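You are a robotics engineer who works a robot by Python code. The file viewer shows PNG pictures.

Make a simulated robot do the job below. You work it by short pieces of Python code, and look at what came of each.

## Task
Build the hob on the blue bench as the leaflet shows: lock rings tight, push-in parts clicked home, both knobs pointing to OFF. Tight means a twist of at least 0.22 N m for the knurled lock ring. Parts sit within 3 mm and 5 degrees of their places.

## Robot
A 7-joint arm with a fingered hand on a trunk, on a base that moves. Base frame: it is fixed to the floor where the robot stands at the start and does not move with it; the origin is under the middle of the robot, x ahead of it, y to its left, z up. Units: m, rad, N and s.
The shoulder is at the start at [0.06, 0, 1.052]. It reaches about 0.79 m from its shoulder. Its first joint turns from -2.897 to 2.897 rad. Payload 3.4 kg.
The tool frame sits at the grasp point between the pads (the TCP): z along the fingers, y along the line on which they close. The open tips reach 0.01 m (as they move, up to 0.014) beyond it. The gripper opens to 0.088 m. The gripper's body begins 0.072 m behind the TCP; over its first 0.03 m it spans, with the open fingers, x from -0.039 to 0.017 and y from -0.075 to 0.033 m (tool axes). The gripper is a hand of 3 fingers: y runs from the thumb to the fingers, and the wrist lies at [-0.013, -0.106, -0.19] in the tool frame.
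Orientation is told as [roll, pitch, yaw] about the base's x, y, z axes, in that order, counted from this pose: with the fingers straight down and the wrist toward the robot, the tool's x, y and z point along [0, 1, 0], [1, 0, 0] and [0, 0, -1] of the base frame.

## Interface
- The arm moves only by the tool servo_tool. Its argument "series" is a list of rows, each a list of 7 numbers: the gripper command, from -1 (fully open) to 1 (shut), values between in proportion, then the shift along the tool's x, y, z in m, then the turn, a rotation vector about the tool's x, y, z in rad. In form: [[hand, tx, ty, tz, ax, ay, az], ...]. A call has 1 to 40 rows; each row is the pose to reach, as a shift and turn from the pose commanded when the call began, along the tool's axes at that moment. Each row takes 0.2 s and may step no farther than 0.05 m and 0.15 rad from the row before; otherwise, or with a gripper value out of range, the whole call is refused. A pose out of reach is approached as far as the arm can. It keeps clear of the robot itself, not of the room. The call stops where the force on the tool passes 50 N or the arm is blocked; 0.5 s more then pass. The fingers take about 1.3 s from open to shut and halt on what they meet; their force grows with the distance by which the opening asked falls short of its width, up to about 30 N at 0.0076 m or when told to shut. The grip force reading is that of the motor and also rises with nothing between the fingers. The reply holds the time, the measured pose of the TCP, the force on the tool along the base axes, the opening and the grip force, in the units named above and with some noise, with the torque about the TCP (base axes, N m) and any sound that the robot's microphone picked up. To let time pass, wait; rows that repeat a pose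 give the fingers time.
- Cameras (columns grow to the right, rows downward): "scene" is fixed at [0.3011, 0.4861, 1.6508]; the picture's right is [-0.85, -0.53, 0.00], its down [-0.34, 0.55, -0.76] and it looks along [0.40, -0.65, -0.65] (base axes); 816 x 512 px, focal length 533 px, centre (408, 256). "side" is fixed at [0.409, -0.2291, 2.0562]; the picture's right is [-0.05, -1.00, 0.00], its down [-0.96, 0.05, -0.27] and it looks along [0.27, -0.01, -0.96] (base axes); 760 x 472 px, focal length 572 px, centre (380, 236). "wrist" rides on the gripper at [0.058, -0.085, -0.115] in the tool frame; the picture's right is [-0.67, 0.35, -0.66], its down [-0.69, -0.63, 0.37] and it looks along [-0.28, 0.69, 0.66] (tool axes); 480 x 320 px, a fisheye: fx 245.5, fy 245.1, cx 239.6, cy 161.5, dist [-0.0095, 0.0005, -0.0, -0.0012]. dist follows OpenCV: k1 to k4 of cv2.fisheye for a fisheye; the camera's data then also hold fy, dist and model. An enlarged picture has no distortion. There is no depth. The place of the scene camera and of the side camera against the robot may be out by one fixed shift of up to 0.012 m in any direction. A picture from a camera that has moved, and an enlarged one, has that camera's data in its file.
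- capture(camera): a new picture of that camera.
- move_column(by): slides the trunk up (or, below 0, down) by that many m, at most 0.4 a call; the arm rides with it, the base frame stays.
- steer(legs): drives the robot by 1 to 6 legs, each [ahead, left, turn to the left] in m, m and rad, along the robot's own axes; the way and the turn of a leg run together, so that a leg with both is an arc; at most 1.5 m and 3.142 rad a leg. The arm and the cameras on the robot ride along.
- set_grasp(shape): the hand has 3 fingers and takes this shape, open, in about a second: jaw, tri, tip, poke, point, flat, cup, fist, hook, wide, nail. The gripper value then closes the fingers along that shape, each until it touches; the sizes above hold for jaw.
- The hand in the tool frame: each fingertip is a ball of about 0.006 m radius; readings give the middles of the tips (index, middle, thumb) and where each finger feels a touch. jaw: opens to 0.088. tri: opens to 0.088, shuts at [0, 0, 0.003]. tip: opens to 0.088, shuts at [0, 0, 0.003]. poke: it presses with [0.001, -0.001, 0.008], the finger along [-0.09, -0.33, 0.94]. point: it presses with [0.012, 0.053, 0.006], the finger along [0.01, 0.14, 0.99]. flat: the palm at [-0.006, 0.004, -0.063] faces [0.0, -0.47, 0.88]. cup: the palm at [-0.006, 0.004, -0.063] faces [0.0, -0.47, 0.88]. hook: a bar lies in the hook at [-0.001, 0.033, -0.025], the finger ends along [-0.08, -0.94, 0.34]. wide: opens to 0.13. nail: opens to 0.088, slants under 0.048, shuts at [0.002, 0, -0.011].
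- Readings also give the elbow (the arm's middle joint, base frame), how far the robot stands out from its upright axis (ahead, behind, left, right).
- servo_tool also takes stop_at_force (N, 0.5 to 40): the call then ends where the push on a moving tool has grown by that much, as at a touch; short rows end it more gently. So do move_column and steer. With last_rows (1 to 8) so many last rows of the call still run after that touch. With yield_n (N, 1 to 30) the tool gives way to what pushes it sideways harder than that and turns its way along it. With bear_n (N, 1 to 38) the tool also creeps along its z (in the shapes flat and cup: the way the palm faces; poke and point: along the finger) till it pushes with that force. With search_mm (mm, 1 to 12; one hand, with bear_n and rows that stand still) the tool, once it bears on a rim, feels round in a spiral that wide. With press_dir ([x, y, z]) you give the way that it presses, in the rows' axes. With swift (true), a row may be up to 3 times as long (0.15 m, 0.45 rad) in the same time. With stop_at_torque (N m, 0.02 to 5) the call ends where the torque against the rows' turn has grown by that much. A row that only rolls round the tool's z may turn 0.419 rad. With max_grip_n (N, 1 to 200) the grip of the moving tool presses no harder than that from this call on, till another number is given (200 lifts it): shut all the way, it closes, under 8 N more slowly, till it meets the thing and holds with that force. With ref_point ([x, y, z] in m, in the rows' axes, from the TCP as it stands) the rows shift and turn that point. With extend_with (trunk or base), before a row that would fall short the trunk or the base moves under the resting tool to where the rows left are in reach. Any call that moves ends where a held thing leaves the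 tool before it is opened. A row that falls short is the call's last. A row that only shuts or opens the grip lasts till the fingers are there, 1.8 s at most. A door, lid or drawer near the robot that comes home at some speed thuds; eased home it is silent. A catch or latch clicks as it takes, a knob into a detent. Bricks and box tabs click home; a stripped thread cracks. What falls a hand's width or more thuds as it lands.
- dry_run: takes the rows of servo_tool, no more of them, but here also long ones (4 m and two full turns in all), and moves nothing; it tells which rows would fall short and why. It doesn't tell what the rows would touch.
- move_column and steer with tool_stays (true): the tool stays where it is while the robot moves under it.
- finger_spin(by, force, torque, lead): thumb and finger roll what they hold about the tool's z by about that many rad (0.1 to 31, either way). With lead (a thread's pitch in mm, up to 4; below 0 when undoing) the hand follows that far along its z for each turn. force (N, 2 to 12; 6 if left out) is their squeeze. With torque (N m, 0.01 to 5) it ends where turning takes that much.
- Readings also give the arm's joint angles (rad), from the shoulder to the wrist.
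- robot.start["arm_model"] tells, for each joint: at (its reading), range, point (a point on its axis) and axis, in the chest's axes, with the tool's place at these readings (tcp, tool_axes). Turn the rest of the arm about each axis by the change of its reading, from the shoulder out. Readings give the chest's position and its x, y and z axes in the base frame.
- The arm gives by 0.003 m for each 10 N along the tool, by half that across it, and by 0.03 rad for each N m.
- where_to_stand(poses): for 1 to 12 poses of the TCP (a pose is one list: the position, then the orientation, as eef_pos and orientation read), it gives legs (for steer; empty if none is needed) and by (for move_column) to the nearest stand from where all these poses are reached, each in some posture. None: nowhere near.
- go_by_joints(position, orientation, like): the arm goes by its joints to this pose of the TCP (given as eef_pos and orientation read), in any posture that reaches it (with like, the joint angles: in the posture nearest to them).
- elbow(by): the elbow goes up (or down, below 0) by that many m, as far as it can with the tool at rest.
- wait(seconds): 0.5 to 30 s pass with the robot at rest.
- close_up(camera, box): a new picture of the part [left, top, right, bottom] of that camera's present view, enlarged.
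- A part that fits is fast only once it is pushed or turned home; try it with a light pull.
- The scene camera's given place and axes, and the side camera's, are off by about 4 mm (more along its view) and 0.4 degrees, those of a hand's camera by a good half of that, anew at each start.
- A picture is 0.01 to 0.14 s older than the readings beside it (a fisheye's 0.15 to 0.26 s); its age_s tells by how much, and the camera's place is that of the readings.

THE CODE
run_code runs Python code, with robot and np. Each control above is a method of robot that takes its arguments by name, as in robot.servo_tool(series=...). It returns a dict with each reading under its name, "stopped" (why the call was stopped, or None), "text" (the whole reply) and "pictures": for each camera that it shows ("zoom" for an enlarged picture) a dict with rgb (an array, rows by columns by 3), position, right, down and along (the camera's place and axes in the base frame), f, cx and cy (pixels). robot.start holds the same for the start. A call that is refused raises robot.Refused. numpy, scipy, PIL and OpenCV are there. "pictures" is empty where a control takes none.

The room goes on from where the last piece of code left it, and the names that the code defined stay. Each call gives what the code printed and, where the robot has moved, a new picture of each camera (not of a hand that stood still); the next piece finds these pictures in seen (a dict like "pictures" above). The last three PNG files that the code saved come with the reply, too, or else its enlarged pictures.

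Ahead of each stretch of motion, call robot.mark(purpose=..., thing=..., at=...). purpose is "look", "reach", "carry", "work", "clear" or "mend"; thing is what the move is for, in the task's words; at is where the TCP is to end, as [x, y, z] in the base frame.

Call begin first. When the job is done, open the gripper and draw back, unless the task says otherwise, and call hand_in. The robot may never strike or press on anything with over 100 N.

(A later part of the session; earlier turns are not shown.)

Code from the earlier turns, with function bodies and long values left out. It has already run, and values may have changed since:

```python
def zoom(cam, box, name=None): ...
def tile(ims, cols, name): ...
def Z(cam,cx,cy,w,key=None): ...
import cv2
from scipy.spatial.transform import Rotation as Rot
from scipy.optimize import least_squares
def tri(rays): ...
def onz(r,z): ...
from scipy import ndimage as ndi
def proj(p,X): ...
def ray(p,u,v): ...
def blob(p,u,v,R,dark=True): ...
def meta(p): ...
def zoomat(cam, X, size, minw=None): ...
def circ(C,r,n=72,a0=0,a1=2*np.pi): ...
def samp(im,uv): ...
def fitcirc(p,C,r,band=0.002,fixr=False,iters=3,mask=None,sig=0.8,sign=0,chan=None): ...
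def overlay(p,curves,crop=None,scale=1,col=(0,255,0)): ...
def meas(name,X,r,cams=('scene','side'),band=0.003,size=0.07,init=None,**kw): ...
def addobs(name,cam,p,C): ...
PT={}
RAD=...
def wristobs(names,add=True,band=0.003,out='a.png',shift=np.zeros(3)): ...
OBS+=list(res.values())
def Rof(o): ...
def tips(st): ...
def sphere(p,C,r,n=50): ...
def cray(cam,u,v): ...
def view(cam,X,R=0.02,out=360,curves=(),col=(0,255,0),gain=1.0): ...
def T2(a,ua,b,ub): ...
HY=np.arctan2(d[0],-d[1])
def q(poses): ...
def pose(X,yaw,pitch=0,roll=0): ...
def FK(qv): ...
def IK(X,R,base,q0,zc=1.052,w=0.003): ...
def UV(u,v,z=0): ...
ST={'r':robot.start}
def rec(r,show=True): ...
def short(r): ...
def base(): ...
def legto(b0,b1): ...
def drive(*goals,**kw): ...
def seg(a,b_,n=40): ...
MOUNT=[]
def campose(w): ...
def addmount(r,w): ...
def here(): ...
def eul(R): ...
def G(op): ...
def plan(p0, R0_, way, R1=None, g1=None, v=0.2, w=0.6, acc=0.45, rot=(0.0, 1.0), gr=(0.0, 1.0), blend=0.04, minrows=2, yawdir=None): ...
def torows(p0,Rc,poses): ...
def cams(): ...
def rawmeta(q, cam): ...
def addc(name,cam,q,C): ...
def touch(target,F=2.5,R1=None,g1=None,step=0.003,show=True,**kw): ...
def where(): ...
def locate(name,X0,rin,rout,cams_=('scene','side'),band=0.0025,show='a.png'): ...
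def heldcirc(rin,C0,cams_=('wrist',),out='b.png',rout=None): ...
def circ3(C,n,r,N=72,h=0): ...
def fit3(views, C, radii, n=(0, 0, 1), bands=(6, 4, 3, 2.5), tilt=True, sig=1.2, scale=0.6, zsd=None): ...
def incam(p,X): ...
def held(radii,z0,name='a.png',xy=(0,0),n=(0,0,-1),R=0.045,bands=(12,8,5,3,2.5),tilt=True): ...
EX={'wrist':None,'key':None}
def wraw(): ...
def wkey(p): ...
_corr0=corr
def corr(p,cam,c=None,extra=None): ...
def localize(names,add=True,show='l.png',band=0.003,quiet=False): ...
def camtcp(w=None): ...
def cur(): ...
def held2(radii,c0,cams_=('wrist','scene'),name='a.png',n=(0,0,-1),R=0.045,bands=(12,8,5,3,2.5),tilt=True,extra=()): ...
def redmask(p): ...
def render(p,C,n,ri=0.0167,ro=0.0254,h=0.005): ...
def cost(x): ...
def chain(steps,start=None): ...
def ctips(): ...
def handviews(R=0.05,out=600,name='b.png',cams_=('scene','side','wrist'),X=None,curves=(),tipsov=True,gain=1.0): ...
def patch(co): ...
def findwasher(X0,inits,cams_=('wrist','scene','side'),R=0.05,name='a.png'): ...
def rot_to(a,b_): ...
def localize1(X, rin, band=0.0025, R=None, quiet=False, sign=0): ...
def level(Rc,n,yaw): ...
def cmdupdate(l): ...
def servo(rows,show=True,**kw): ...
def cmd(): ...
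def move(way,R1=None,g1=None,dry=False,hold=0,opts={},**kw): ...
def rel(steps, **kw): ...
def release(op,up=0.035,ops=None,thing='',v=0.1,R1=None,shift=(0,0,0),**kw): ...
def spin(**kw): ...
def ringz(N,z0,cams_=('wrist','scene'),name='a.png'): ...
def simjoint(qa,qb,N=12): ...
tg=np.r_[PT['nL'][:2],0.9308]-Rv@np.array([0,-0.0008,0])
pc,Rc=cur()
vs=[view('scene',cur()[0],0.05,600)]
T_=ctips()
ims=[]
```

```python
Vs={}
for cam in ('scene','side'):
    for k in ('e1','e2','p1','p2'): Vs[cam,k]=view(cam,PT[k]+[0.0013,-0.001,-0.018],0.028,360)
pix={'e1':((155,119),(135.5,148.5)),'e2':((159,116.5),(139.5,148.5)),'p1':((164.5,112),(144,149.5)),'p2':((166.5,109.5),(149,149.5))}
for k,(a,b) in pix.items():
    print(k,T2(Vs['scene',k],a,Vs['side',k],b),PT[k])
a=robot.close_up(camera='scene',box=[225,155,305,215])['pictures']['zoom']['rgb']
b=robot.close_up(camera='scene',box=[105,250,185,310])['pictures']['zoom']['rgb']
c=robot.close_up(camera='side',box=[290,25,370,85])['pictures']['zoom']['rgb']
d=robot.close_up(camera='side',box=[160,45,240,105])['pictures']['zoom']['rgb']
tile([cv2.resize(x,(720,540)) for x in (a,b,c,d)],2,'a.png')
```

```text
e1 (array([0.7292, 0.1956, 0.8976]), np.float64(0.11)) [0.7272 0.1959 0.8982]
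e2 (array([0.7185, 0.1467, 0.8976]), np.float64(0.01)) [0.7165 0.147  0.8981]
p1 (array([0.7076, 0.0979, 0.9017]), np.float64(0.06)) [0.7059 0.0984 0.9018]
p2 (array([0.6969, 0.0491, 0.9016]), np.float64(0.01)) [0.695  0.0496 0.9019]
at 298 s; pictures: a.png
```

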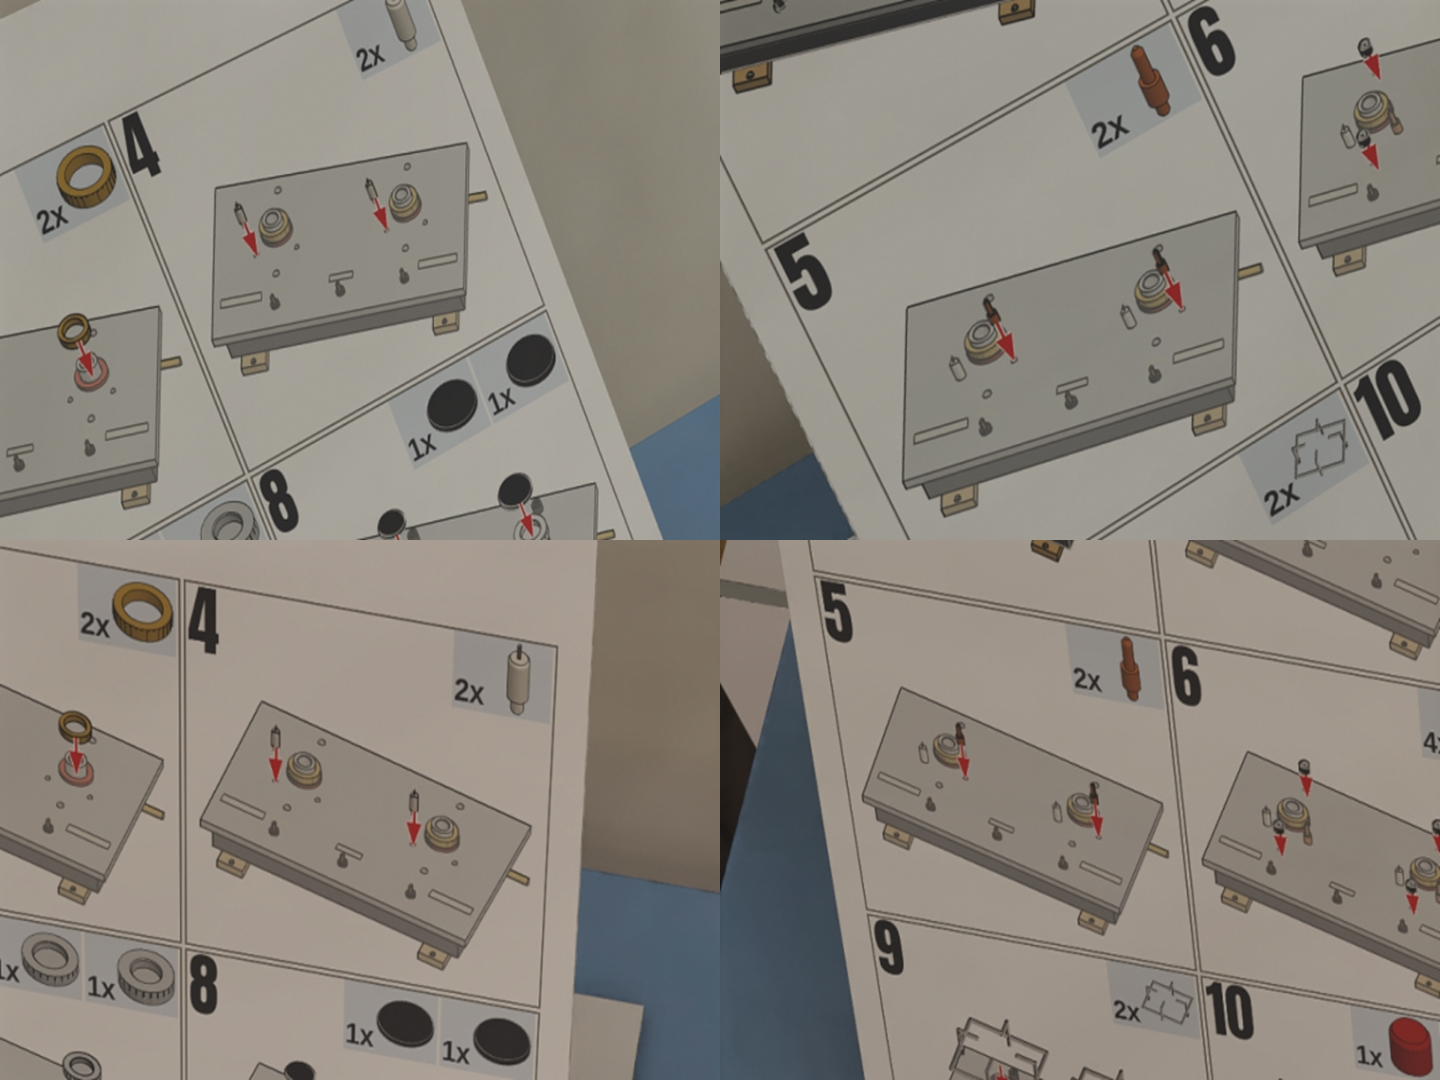

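```python
for k,(a,b) in pix.items(): PT[k]=T2(Vs['scene',k],a,Vs['side',k],b)[0]
def revpts(p,X,n,model,N=40):
    # edge points (3D) and tangents of a body of revolution; X = reference point on the axis
    n=np.array(n,float);n/=np.linalg.norm(n);out=[];tan=[]
    for m in model:
        c=X+n*(m[2] if m[0]!='side' else (m[2]+m[3])/2);v=p['position']-c;e1=v-(v@n)*n;dist=np.linalg.norm(e1);e1/=dist;e2=np.cross(n,e1)
        if m[0]=='side':
            r=m[1];a=np.arccos(r/dist);k=max(int(abs(m[3]-m[2])/0.0007),4)
            for s in (1,-1):
                for h in np.linspace(m[2],m[3],k): out.append(X+n*h+r*(np.cos(a)*e1+s*np.sin(a)*e2));tan.append(n)
        else:
            r=m[1];lo,hi={'all':(-180,175),'front':(-85,85),'back':(95,265)}[m[0]] if isinstance(m[0],str) else m[0]
            for a in np.radians(np.linspace(lo,hi,max(int((hi-lo)/360*2*np.pi*r/0.0007),8))): out.append(c+r*(np.cos(a)*e1+np.sin(a)*e2));tan.append(-np.sin(a)*e1+np.cos(a)*e2)
    return np.array(out),np.array(tan)
def fitrev(views,X,model,n=(0,0,1),bands=(1.5,0.8,0.5,0.35),tsd=0.03,zsd=0.002,xysd=0.003,sig=1.2,masks=None,gain=4):
    ims=[ndi.gaussian_filter(p['rgb'].astype(float),(sig,sig,0)) for p in views]
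    x=np.r_[X,n[0]/n[2],n[1]/n[2]].astype(float);x00=x.copy()
    for band in bands:
        data=[]
        for j,(p,im) in enumerate(zip(views,ims)):
            P,T=revpts(p,x[:3],[x[3],x[4],1],model);uv=proj(p,P);t=proj(p,P+1e-4*T)-uv;nr=np.c_[t[:,1],-t[:,0]];nr/=np.linalg.norm(nr,axis=1)[:,None]+1e-12
            ppm=p['f']/abs((x[:3]-p['position'])@p['along'])*1e-3;b=band*ppm;ts=np.linspace(-b,b,33);M=len(P)
            s=samp(im,(uv[:,None]+ts[None,:,None]*nr[:,None]).reshape(-1,2)).reshape(M,33,-1)
            gm=np.linalg.norm(np.gradient(s,ts,axis=1),axis=2);i=np.argmax(gm,1);ok=(i>0)&(i<32);i=np.clip(i,1,31);ar=np.arange(M)
            den=gm[ar,i-1]-2*gm[ar,i]+gm[ar,i+1];o=np.where(den<0,0.5*(gm[ar,i-1]-gm[ar,i+1])/np.minimum(den,-1e-9),0)
            tgt=uv+nr*(ts[i]+np.clip(o,-1,1)*(ts[1]-ts[0]))[:,None];w=ok*np.clip(gm[ar,i]/gain,0,1)
            if masks is not None: w=w*masks(p,P)
            data.append((p,tgt,nr,w/ppm,M))
        def f(y):
            out=[]
            for p,tgt,nr,w,M in data:
                P=revpts(p,y[:3],[y[3],y[4],1],model)[0];out.append(((proj(p,P)-tgt)*nr).sum(1)*w/(0.25*band+0.02))
            return np.concatenate(out+[(y-x00)/np.array([xysd,xysd,zsd,tsd,tsd])])
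        s=least_squares(f,x,loss='cauchy',f_scale=1,x_scale=[1e-3]*3+[0.03]*2,max_nfev=25);x=s.x
    nn=np.array([x[3],x[4],1]);nn/=np.linalg.norm(nn);res=np.abs(f(x)[:-5]);return x[:3],nn,float(np.mean(res[res>0]<1))
def ovrev(p,X,model,n=(0,0,1),extra=()): return overlay(p,[revpts(p,np.array(X),n,model)[0]]+list(extra))
MEL=[('side',0.006,0.001,0.021),('front',0.006,0),('back',0.0056,0.0228),('side',0.0009,0.024,0.031)]
MPR=[('side',0.0058,0.001,0.012),('front',0.0058,0),('side',0.0035,0.016,0.031)]
ims=[];BASE={}
for k,M_ in (('e1',MEL),('e2',MEL),('p1',MPR),('p2',MPR)):
    vs=[view(c,np.r_[PT[k][:2],0.88],0.024,480) for c in ('scene','side')]
    X,nn,q_=fitrev(vs,np.r_[PT[k][:2],0.866],M_,tsd=0.005);print(k,X,np.degrees(nn[:2]).round(1),q_);BASE[k]=X
    if k in('e1','p1'): ims+=[ovrev(p,X,M_,nn) for p in vs]
tile(ims,2,'a.png')
```

```text
e1 [0.7294 0.1957 0.8659] [-0.1  0. ] 0.8571428571428571
e2 [0.7186 0.1468 0.866 ] [-0.2  0.1] 0.8354978354978355
p1 [0.7078 0.0978 0.8654] [-0.   0.2] 0.6739130434782609
p2 [0.6971 0.0491 0.8655] [-0.2  0.1] 0.7093023255813954
at 298 s; pictures: a.png
```

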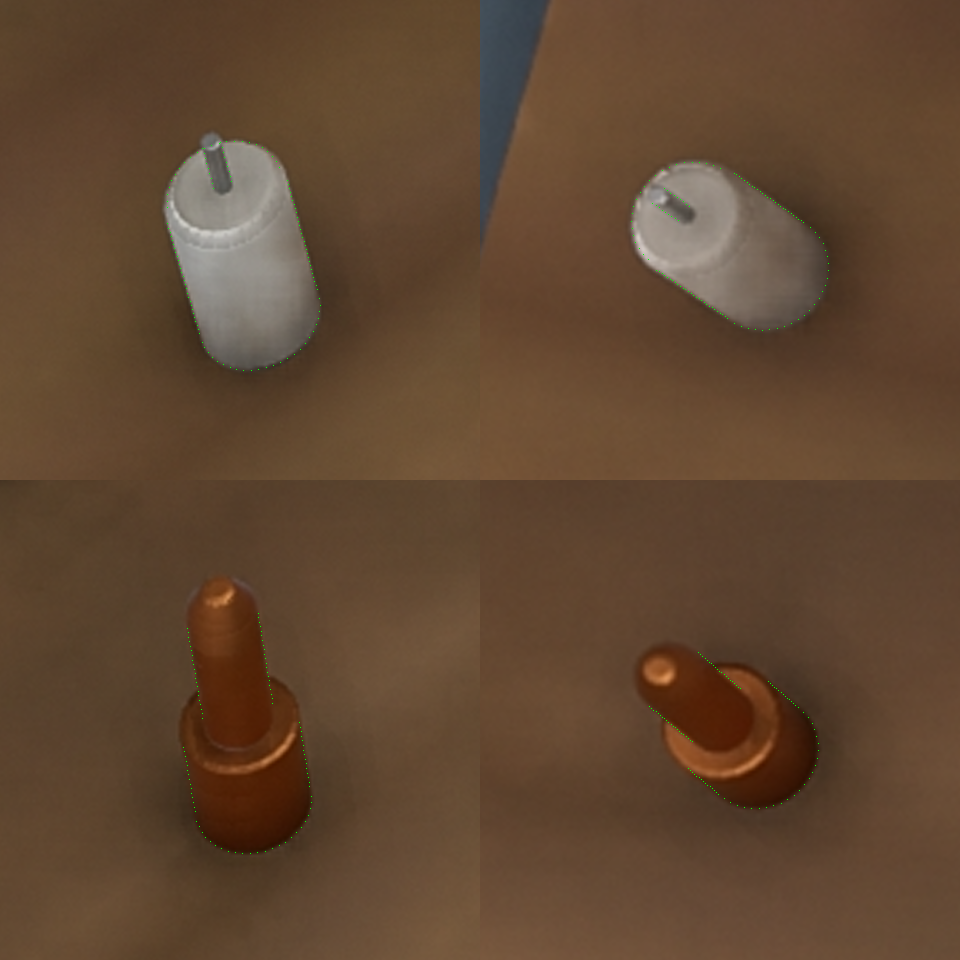

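```python
def mark(p,t,X): robot.mark(purpose=p,thing=t,at=[float(a) for a in X])
def Ry(deg,roll=0,pitch=0): return Rof([np.radians(roll),np.radians(pitch),HY+np.radians(deg)])
def fitpart(X0,model,cams_=('wrist',),name='a.png',n=(0,0,1),ctr=0.012,R=0.03,extra=(),show=('wrist','scene'),**kw):
    vs={c:view(c,np.array(X0)+[0,0,ctr],R,600) for c in set(cams_)|set(show)}
    X,nn,q_=fitrev([vs[c] for c in cams_],np.array(X0,float),model,n=n,**kw)
    if name: tile([ovrev(vs[c],X,model,nn,extra) for c in show],len(show),name)
    print('part',X,'tilt',np.degrees(nn[:2]).round(2),'q',round(q_,2));return X,nn
mark('reach','white electrode',np.r_[BASE['e2'][:2],0.885])
p0,_=cmd();Xh=np.r_[BASE['e2'][:2],0.898];YE=5
way=[np.r_[p0[:2],0.985],np.r_[Xh[:2],0.965],Xh]
move(way,R1=Ry(YE),g1=G(0.028),rot=(0.1,0.85),gr=(0.15,0.7),dry=True)
move(way,R1=Ry(YE),g1=G(0.028),rot=(0.1,0.85),gr=(0.15,0.7),v=0.22)
X,nn=fitpart(BASE['e2'],MEL,zsd=0.0003,tsd=0.002,bands=(3,1.5,0.8,0.5))
pc,Rc=camtcp();print('tips-part',(ctips()[[0,2]]-X)*1e3,'reading-cam',(here()[0]-pc)*1e3)
```

```text
17 every row is in reach
clock: 302.1 | eef_pos: [0.7186, 0.1476, 0.8999] | orientation: [-0.004, 0.003, -0.127] | force: [0.2, 0.0, 0.5] | wrist_torque: [-0.01, -0.02, -0.02] | opening: 0.0304 | finger_force: 0.0 | fingertips: [[0.0006, 0.0209, 0.0029], [-0.0071, -0.0034, -0.0401], [-0.0002, -0.0206, 0.0012]] | joints allow a turn about the tool's z of: [1.92, -0.349]
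part [0.7179 0.146  0.8658] tilt [-0.01  0.05] q 0.89
tips-part [[ 21.0049  -1.8147  31.5743]
 [-20.2519   2.7023  33.3771]] reading-cam [ 0.4655  1.3527 -0.4465]
at 302 s; pictures: scene, wrist, side, a.png
```

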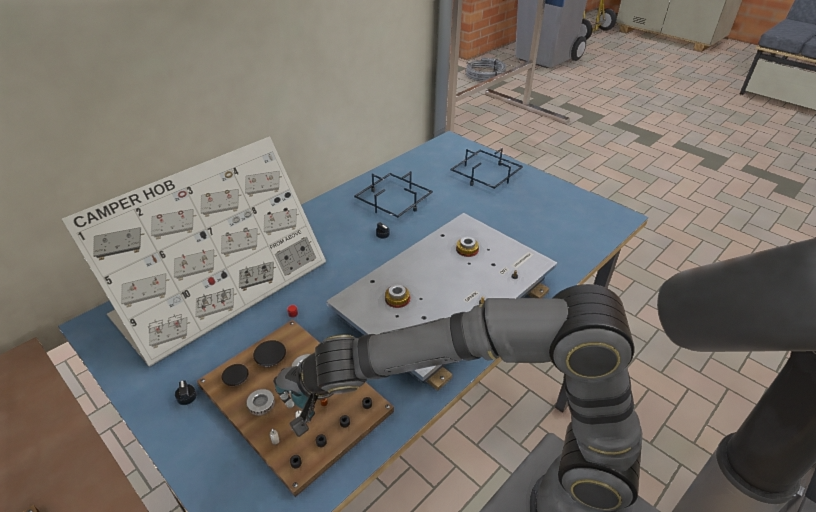

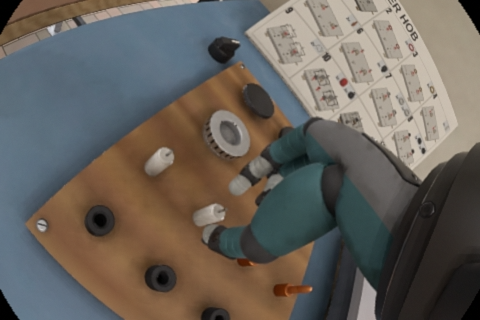

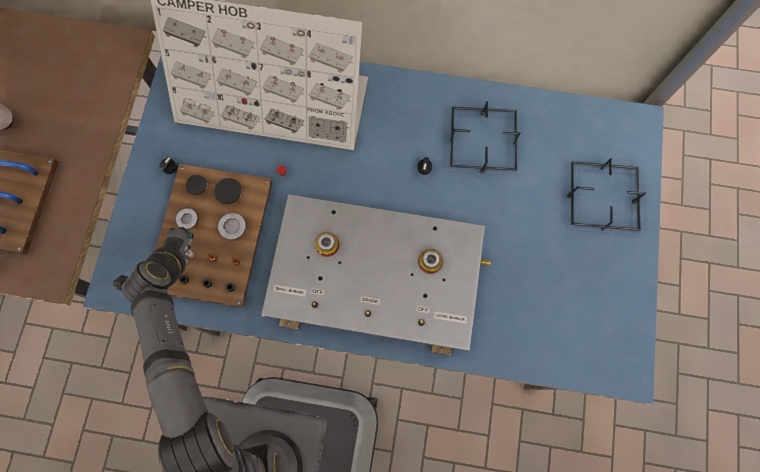

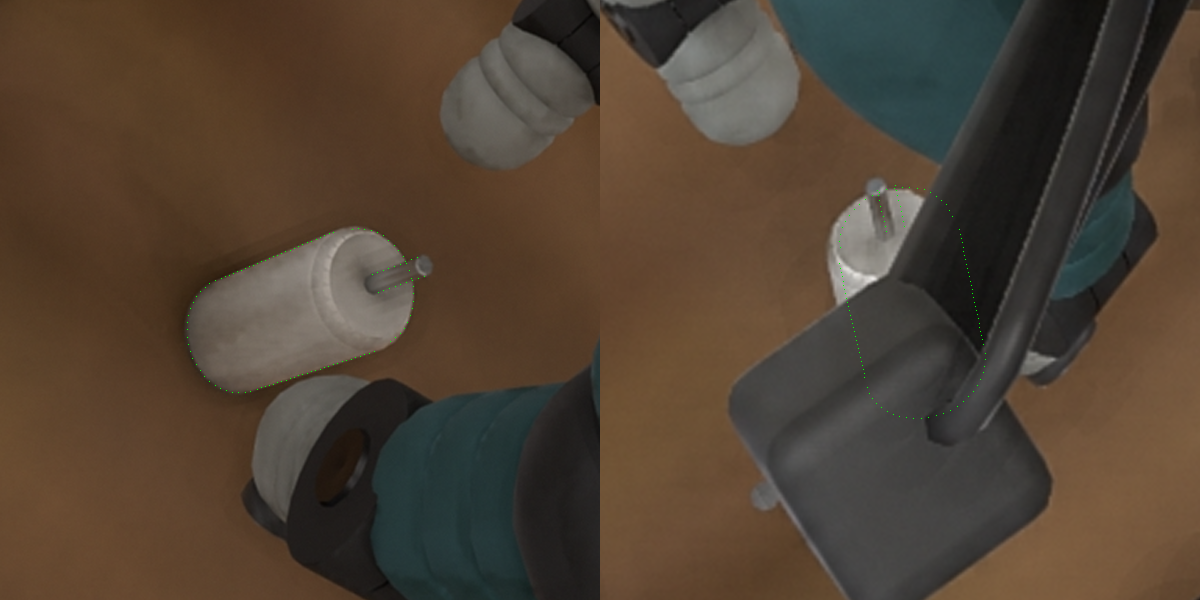

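```python
LM={'e1':(BASE['e1'],MEL,0.012),'e2':(BASE['e2'],MEL,0.012),'p1':(BASE['p1'],MPR,0.014),'p2':(BASE['p2'],MPR,0.014)}
def loc2(names,show='l.png',quiet=False,band=2.5):
    # pose of the hand camera from landmarks: flat circles (PT,RAD) and upright turned parts (LM)
    full=wraw();EX['key']=None;pics={};obs={};ref={}
    for it in range(2):
        ims=[];obs={}
        for k in names:
            X=LM[k][0]+[0,0,LM[k][2]] if k in LM else PT[k]
            u,v=proj(corr(full,'wrist'),X)[0]
            if not(10<u<470 and 10<v<310) or np.hypot(u-240,v-160)>255: continue
            if k not in pics: pics[k]=zoomat('wrist',X,0.055 if k in LM else max(RAD[k]*3.5,0.03),minw=30)
            pc=corr(pics[k],'wrist')
            if k in LM:
                Xf,nn,q_=fitrev([pc],LM[k][0],LM[k][1],tsd=1e-4,zsd=1e-5,bands=(band,1.2,0.6,0.4) if it==0 else (0.8,0.5,0.35),sig=1.5)
                good=q_>0.6;Cc=Xf+[0,0,LM[k][2]];ov=revpts(pc,Xf,nn,LM[k][1])[0];e=q_
            else:
                Cc,rr,e=fitcirc(pc,PT[k],RAD[k],band=band*1e-3 if it==0 else 0.0012,iters=4,sig=1.5);good=e<0.12 and abs(rr-RAD[k])<0.00045;ov=circ(Cc,rr,200)
            if good: obs[k]=proj(pc,Cc)[0];ref[k]=X
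            if it==1:
                ims.append(cv2.resize(overlay(pc,[ov],col=(0,255,0) if good else (255,0,0)),(240,240),interpolation=cv2.INTER_AREA))
                if not good and not quiet: print('  rejected',k,round(e,2))
        def f(x):
            out=[x/np.array([.001]*3+[.002]*3)]
            for k,uv in obs.items():
                o,d=ray(_corr0(pics[k],'wrist',None,x),*uv);out.append(np.cross(ref[k]-o,d)/0.00012)
            return np.concatenate(out)
        s=least_squares(f,np.zeros(6),x_scale=1e-3,loss='soft_l1',f_scale=2);EX['wrist']=s.x;EX['key']=wkey(full)
    if show and ims: tile(ims,6,show)
    print('localized with',list(obs),'corr',np.round(s.x*1e3,2),'res mm',np.round(np.linalg.norm(f(s.x)[6:].reshape(-1,3),axis=1)*0.12,2));return len(obs)
loc2(['e1','e2','p2','g1','g2','g3','crS'])
X,nn=fitpart(BASE['e2'],MEL,zsd=0.0001,tsd=0.002,name=None)
pc,Rc=camtcp();print('tips-part',(ctips()[[0,2]]-X)*1e3,'reading-cam',(here()[0]-pc)*1e3,eul(Rc))
```

```text
rejected p2 0.6
localized with ['e1', 'e2', 'g1', 'g2', 'crS'] corr [-0.43 -0.74  0.22  0.91  0.95  0.98] res mm [0.07 0.03 0.08 0.1  0.06]
part [0.7186 0.1467 0.8659] tilt [-0.22  0.11] q 0.85
tips-part [[ 21.0408  -1.9134  31.4388]
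 [-20.2171   2.6193  33.1771]] reading-cam [-0.251   0.6985 -0.3924] [-0.0036  0.0009 -0.1286]
at 302 s; pictures: l.png
```

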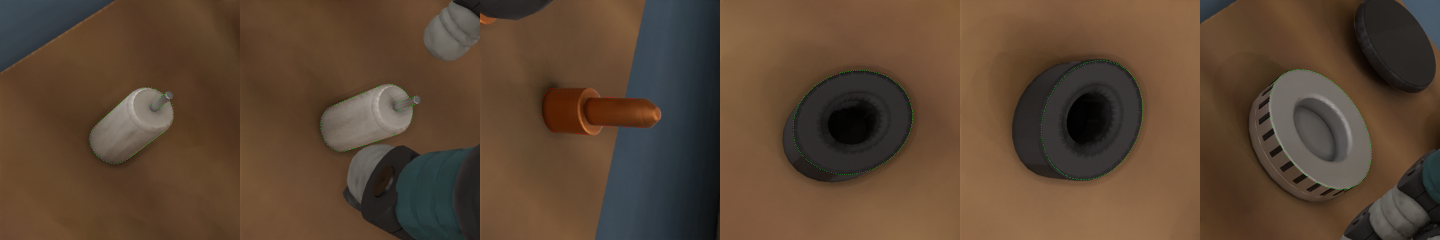

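```python
def grab(Xt,ops,F,tool=(0,-0.0003,0),n=3):
    pc,Rc=cur();d=np.array(Xt)-(pc+Rc@np.array(tool));print('shift',np.round(d*1e3,2))
    k={2:[(0.8,0.55),(1,1)],3:[(0.7,0.35),(1,0.8),(1,1)],4:[(0.6,0.25),(1,0.6),(1,0.9),(1,1)]}[n]
    return rel([(d*[a,a,b],None) for a,b in k]+[(d,G(o)) for o in ops],max_grip_n=F)
grab(np.r_[BASE['e2'][:2],0.885],[0.015,0.002,0.002],14)
loc2(['e1','g1','g2','g3','crS'],show=None)
X,nn=fitpart(BASE['e2'],MEL,zsd=0.0003,tsd=0.02)
pc,Rc=camtcp();print('in tool',Rc.T@(X-pc)*1e3,'moved',(X-BASE['e2'])*1e3)
```

```text
shift [  0.03  -0.15 -15.29]
clock: 305.3 | eef_pos: [0.7198, 0.146, 0.8834] | orientation: [-0.004, 0.001, -0.127] | force: [0.9, -0.4, 0.0] | mean force: [0.12, -0.12, 0.39] | wrist_torque: [0.01, -0.03, 0.0] | opening: 0.0111 | finger_force: 13.7 | fingertips: [[0.0029, 0.0084, 0.0032], [-0.0073, -0.003, -0.0461], [0.0001, -0.0101, 0.0019]] | touch: [[0.0023, 0.0061, 0.003], -, [0.0012, -0.0055, 0.0017]] | joints allow a turn about the tool's z of: [1.92, -0.175]
localized with ['e1', 'g1', 'g2', 'crS'] corr [-1.89 -0.21  1.06  0.39 -0.2   0.74] res mm [0.06 0.1  0.09 0.04]
part [0.7185 0.1475 0.8662] tilt [1.65 0.25] q 0.7
in tool [ 1.4835 -0.9037 16.2163] moved [-0.0834  0.6764  0.2093]
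at 305 s; pictures: scene, wrist, side, a.png
```

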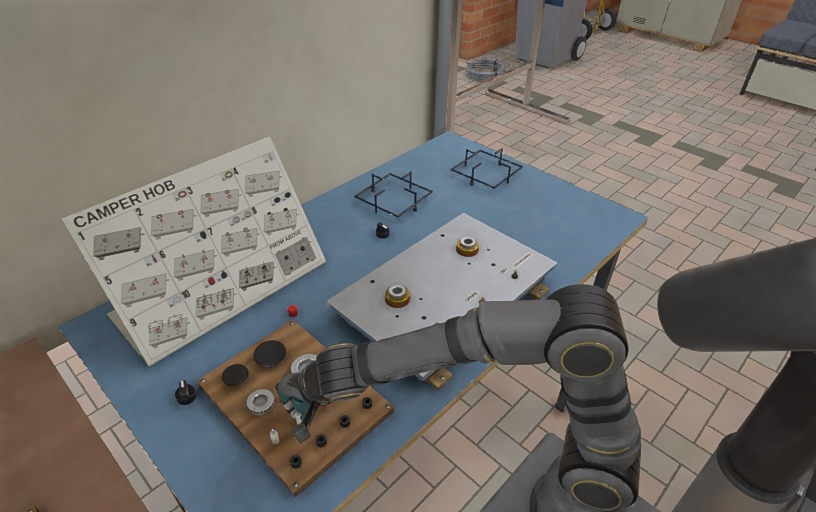

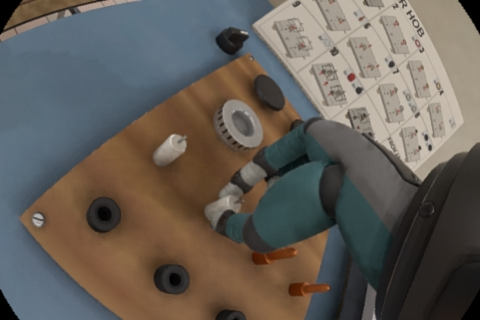

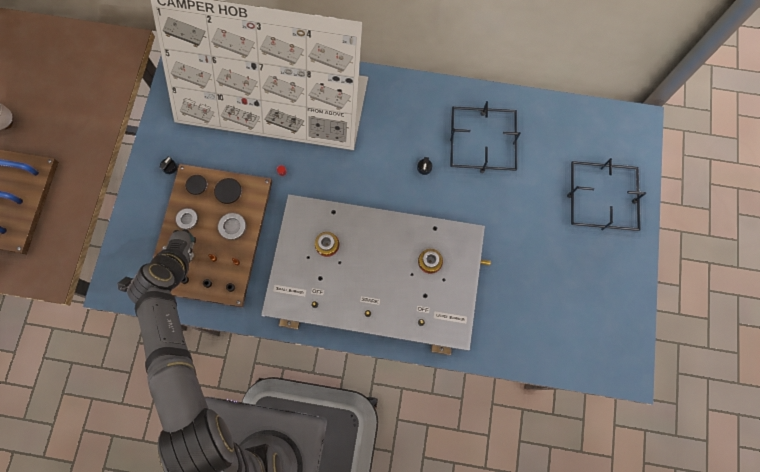

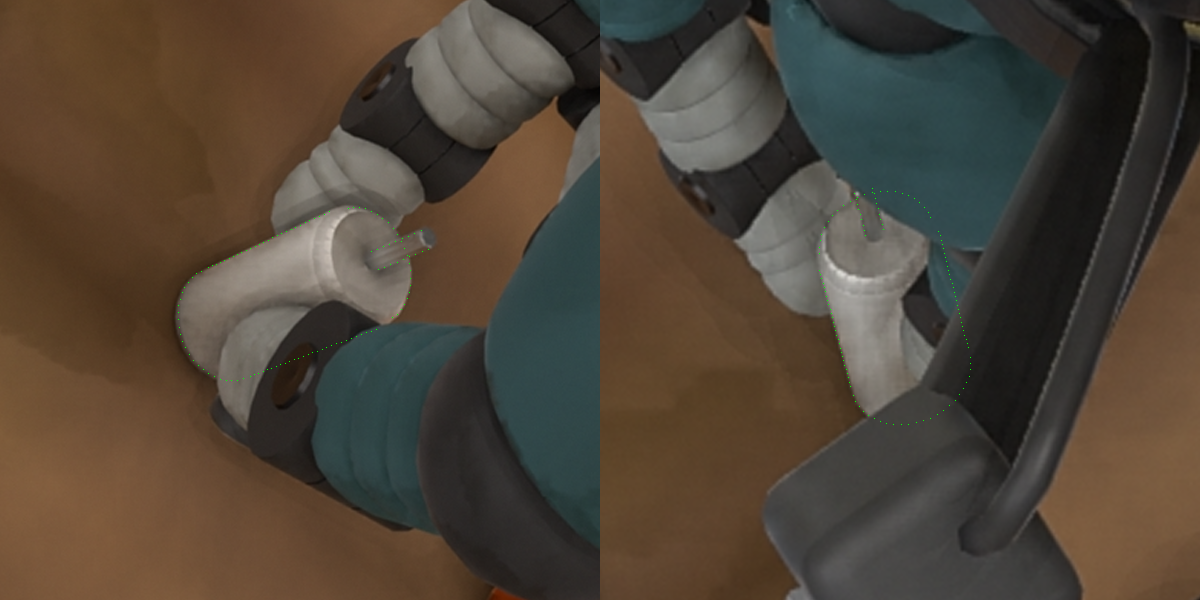

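```python
hc=Rc.T@(X-pc)
def carry(Xbase,hc,R1=None,zup=0.965,lift=0.03,v=0.2,**kw):
    # bring the held part's reference point (hc in the tool) to Xbase
    p0,Rc=cmd();R1=Rc if R1 is None else R1;Xt=np.array(Xbase)-R1@hc
    return move([np.r_[p0[:2],zup],np.r_[Xt[:2],max(zup,Xt[2]+0.012)],Xt],R1=R1,v=v,rot=(0.25,0.85),blend=[(zup-p0[2]-lift,0.06),(0.06,0.02)],**kw)
mark('carry','white electrode',PT['eL']+[0,0,0.016])
carry(PT['eL']+[0,0,0.020],hc,R1=Ry(YE))
loc2(['gBL','gFL','eL','pL','nL'])
pc,Rc=camtcp()
X,nn=fitpart(pc+Rc@hc,MEL,zsd=0.0003,tsd=0.02,ctr=0.004,extra=[circ(PT['eL'],0.00367,80)])
print('in tool',Rc.T@(X-pc)*1e3,'off',(X-PT['eL'])*1e3,'cmd-cam',(cmd()[0]-pc)*1e3)
```

```text
clock: 308.2 | eef_pos: [0.6906, -0.1089, 0.9459] | orientation: [-0.002, 0.001, -0.127] | force: [-0.3, 0.5, -0.6] | wrist_torque: [0.03, -0.03, 0.04] | opening: 0.0108 | finger_force: 13.9 | fingertips: [[0.0029, 0.0084, 0.0032], [-0.0066, -0.0028, -0.049], [0.0022, -0.01, 0.0015]] | touch: [[0.0022, 0.0065, 0.0028], -, [0.0024, -0.006, 0.0016]] | joints allow a turn about the tool's z of: [2.443, -2.094]
  rejected gBL 0.35
  rejected nL 0.2
localized with ['gFL', 'eL', 'pL'] corr [ 0.1  -1.39 -0.34  0.91  0.12 -0.13] res mm [0.04 0.03 0.03]
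part [ 0.6892 -0.106   0.9294] tilt [ 2.77 -1.24] q 0.78
in tool [ 2.4194 -1.1613 16.1308] off [-0.93    1.1944 19.6882] cmd-cam [ 0.7041 -0.3092  0.3978]
at 308 s; pictures: scene, wrist, side, l.png, a.png
```

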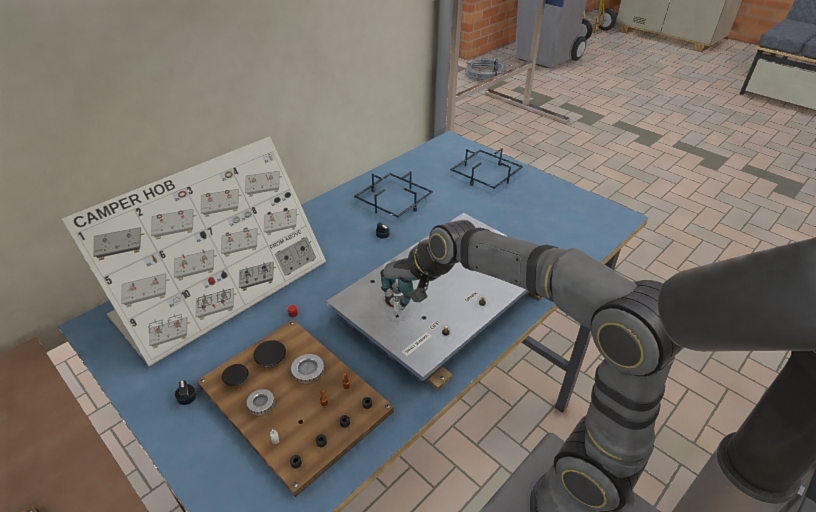

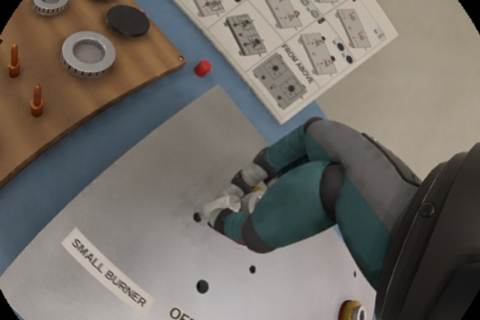

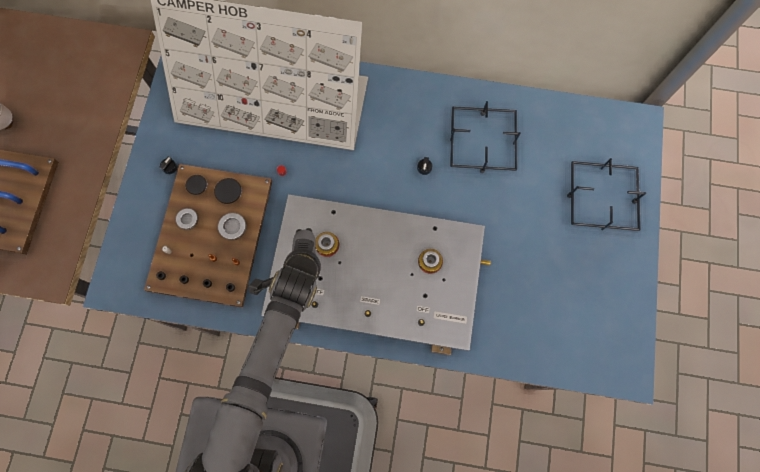

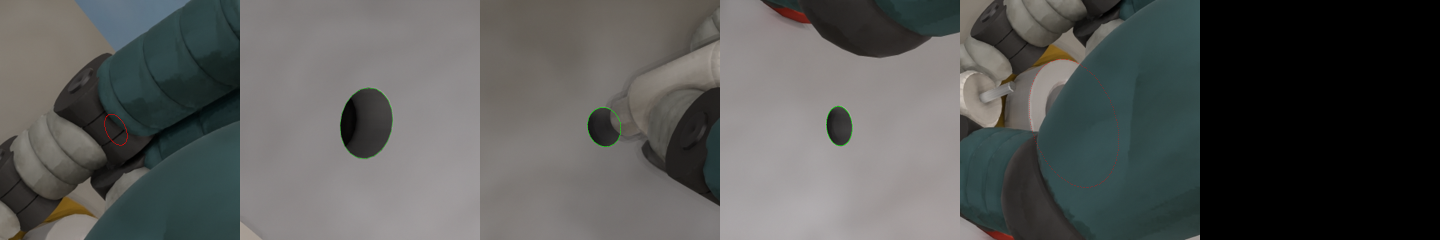

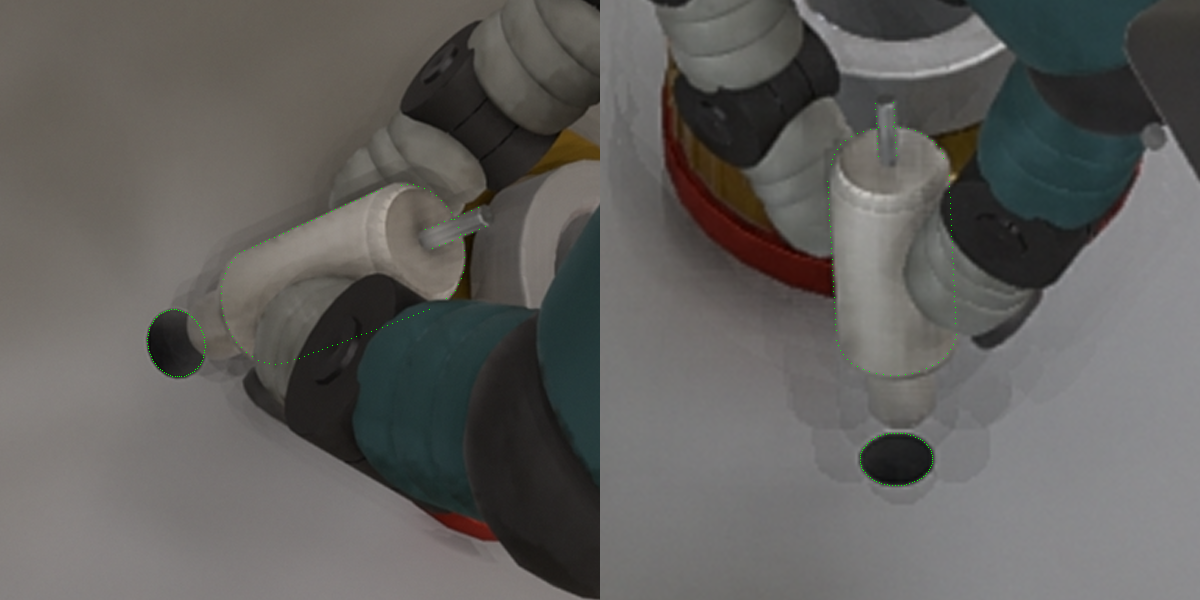

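```python
MEL2=MEL+[('side',0.0034,-0.0085,-0.005)]
X,nn=fitpart(X,MEL2,cams_=('wrist','scene'),n=nn,zsd=0.0004,tsd=0.04,ctr=0.006,R=0.026,extra=[circ(PT['eL'],0.00367,80),seg(X-nn*0.011,X-nn*0.0111)],bands=(0.8,0.5,0.35))
print('in tool',Rc.T@(X-pc)*1e3,'off',(X-PT['eL'])*1e3,'tip off',(X-nn*0.011-PT['eL'])*1e3)
```

```text
part [ 0.6887 -0.1055  0.93  ] tilt [ 2.7  -1.17] q 0.69
in tool [ 2.8326 -1.7685 15.4971] off [-1.4791  1.6828 20.3214] tip off [-1.9966  1.907   9.3359]
at 308 s; pictures: a.png
```

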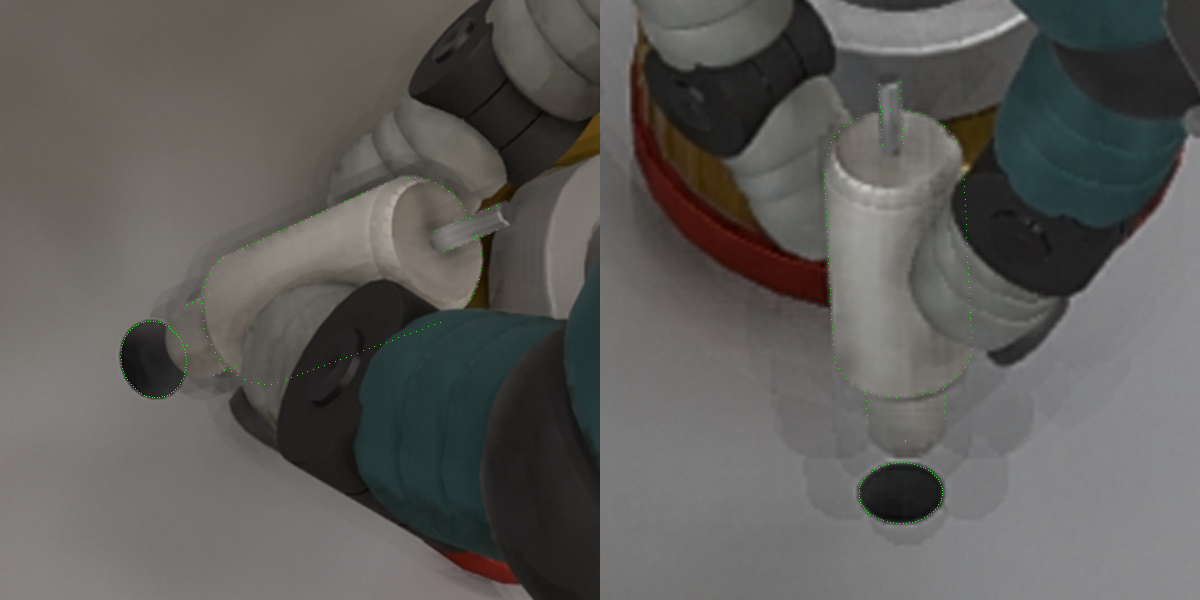

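```python
def insert(X,nn,H,h1,h2,F=5,step=0.0025,k=0.9,nal=3,**kw):
    # held part's reference point X with axis nn -> over hole H at height h1, then down to h2
    pc,Rc=cur();rv=np.cross(nn,[0,0,1])*k;Rr=Rot.from_rotvec(rv).as_matrix()
    d1=(np.array(H)+[0,0,h1])-(pc+Rr@(X-pc))
    st=[]
    for a in {1:[1],2:[0.6,1],3:[0.4,0.85,1]}[nal]:
        Ra=Rot.from_rotvec(rv*a).as_matrix();st.append((X+(np.array(H)+[0,0,h1]-X)*[min(1,a*1.15),min(1,a*1.15),a]-(pc+Ra@(X-pc)),None,rv*a))
    m=max(int(np.ceil((h1-h2)/step)),1)
    st+=[(d1+[0,0,(h2-h1)*i/m],None,rv) for i in range(1,m+1)]
    return rel(st,stop_at_force=F,**kw)
def tail(): print(' | '.join(l for l in ST['r']['text'].split('\n') if not l.startswith(('clock','eef','orient','force','wrist_t','opening','finger','shape','touch','joint','elbow','trunk','robot x','stands','chest','mean force'))))
Xm=PT['eL']+np.array([-1.2,1.45,20.0])*1e-3
mark('work','white electrode',PT['eL']+[0,0,0.016])
insert(Xm,nn,PT['eL'],0.0135,-0.002,F=6);tail()
loc2(['gBL','gFL','pL','eR','gFR'],show=None)
pc,Rc=camtcp();hc=np.array([2.6,-1.45,15.8])*1e-3
X,nn=fitpart(pc+Rc@hc,MEL,cams_=('wrist','scene'),zsd=0.001,tsd=0.03,ctr=0.008,extra=[circ(PT['eL'],0.00367,80)])
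print('in tool',Rc.T@(X-pc)*1e3,'off',(X-PT['eL'])*1e3,'cmd-cam',(cmd()[0]-pc)*1e3)
```

```text
clock: 310.8 | eef_pos: [0.6897, -0.1106, 0.926] | orientation: [-0.015, -0.045, -0.13] | force: [-1.2, 2.4, 3.7] | wrist_torque: [0.0, 0.01, 0.0] | opening: 0.0111 | finger_force: 14.0 | fingertips: [[0.0029, 0.0084, 0.0032], [-0.0066, -0.0028, -0.049], [0.0029, -0.0105, 0.0006]] | touch: [[0.003, 0.0064, 0.0034], -, [0.0024, -0.0058, 0.0021]] | joints allow a turn about the tool's z of: [0.0, -2.269] | heard: snap
heard: snap
  rejected gBL 0.37
localized with ['gFL', 'pL'] corr [-0.02  0.42 -0.19 -0.24 -0.11 -0.05] res mm [0.01 0.01]
part [ 0.6901 -0.1074  0.9104] tilt [ 0.22 -1.2 ] q 0.73
in tool [ 3.5758 -1.5521 15.1336] off [-0.0536 -0.19    0.73  ] cmd-cam [ 0.3026  0.4905 -1.4865]
at 311 s; pictures: scene, wrist, side, a.png
```

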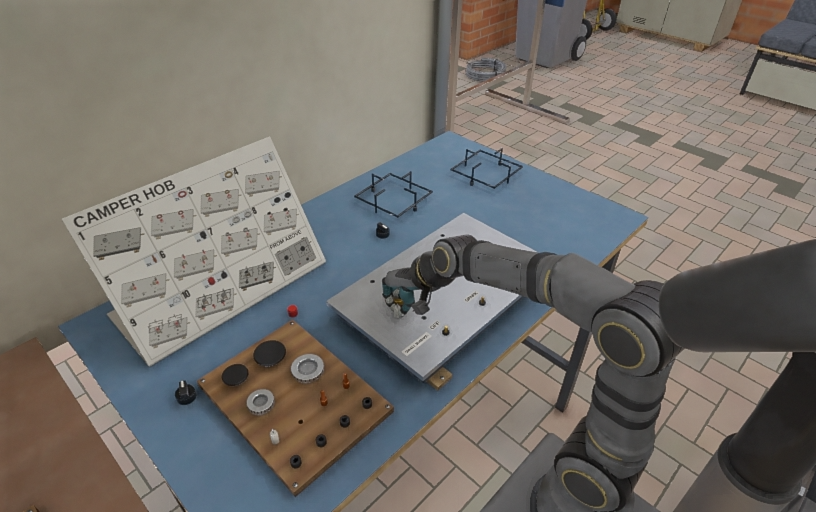

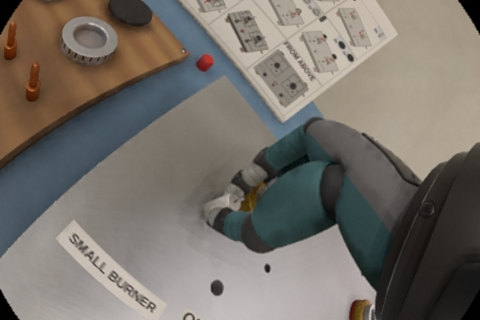

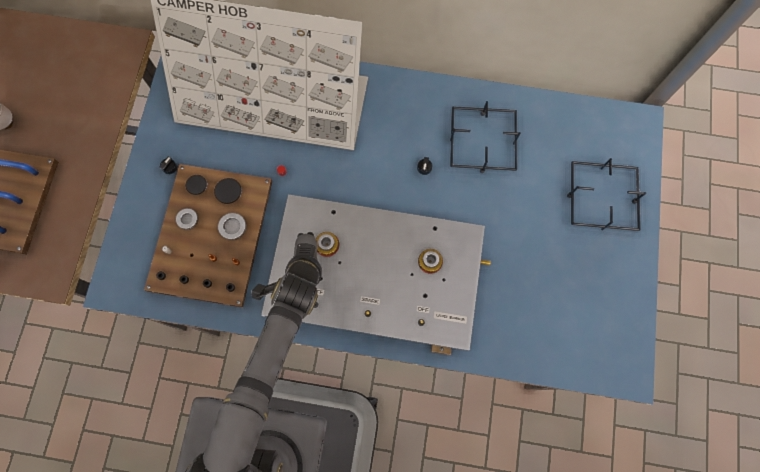

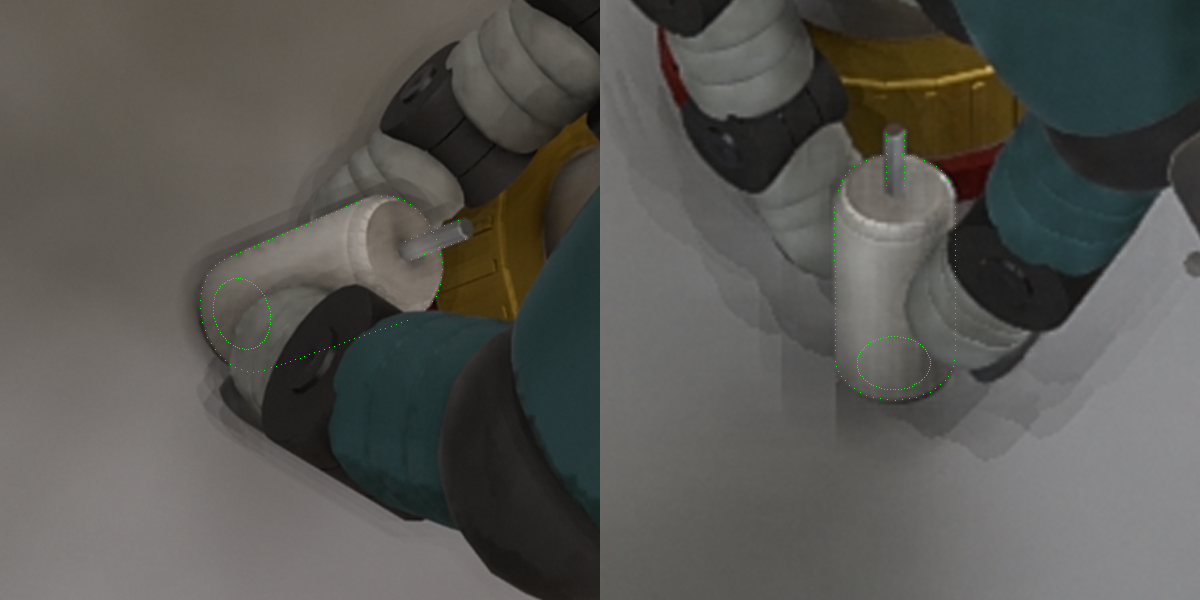

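```python
rel([([0,0.0003,0.002],None),([0,0.0005,0.004],None),([0,0.0005,0.004],None)]);tail()
loc2(['gFL','pL','eR','gFR'],show=None)
pc,Rc=camtcp()
X,nn=fitpart(PT['eL'],MEL,cams_=('wrist','scene'),zsd=0.002,tsd=0.03,ctr=0.008,extra=[circ(PT['eL'],0.00367,80)])
print('in tool',Rc.T@(X-pc)*1e3,'off',(X-PT['eL'])*1e3,'cmd-cam',(cmd()[0]-pc)*1e3)
```

```text
clock: 311.5 | eef_pos: [0.6908, -0.1115, 0.9268] | orientation: [-0.015, -0.042, -0.128] | force: [-2.0, 1.3, -2.1] | wrist_torque: [-0.02, 0.0, -0.03] | opening: 0.011 | finger_force: 14.5 | fingertips: [[0.0032, 0.0077, 0.0032], [-0.0066, -0.0028, -0.049], [0.0039, -0.0104, 0.0024]] | touch: [[0.0032, 0.0048, 0.0029], -, [0.0035, -0.0056, 0.0018]] | joints allow a turn about the tool's z of: [0.0, -2.269]

localized with ['gFL', 'pL'] corr [ 0.32  0.8   0.02 -0.61  0.05  0.06] res mm [0.03 0.03]
part [ 0.6898 -0.1068  0.9111] tilt [-0.18  0.04] q 0.71
in tool [ 3.2186 -1.8046 15.358 ] off [-0.3354  0.3699  1.4076] cmd-cam [ 0.3251 -0.508   1.4418]
at 312 s; pictures: scene, wrist, side, a.png
```

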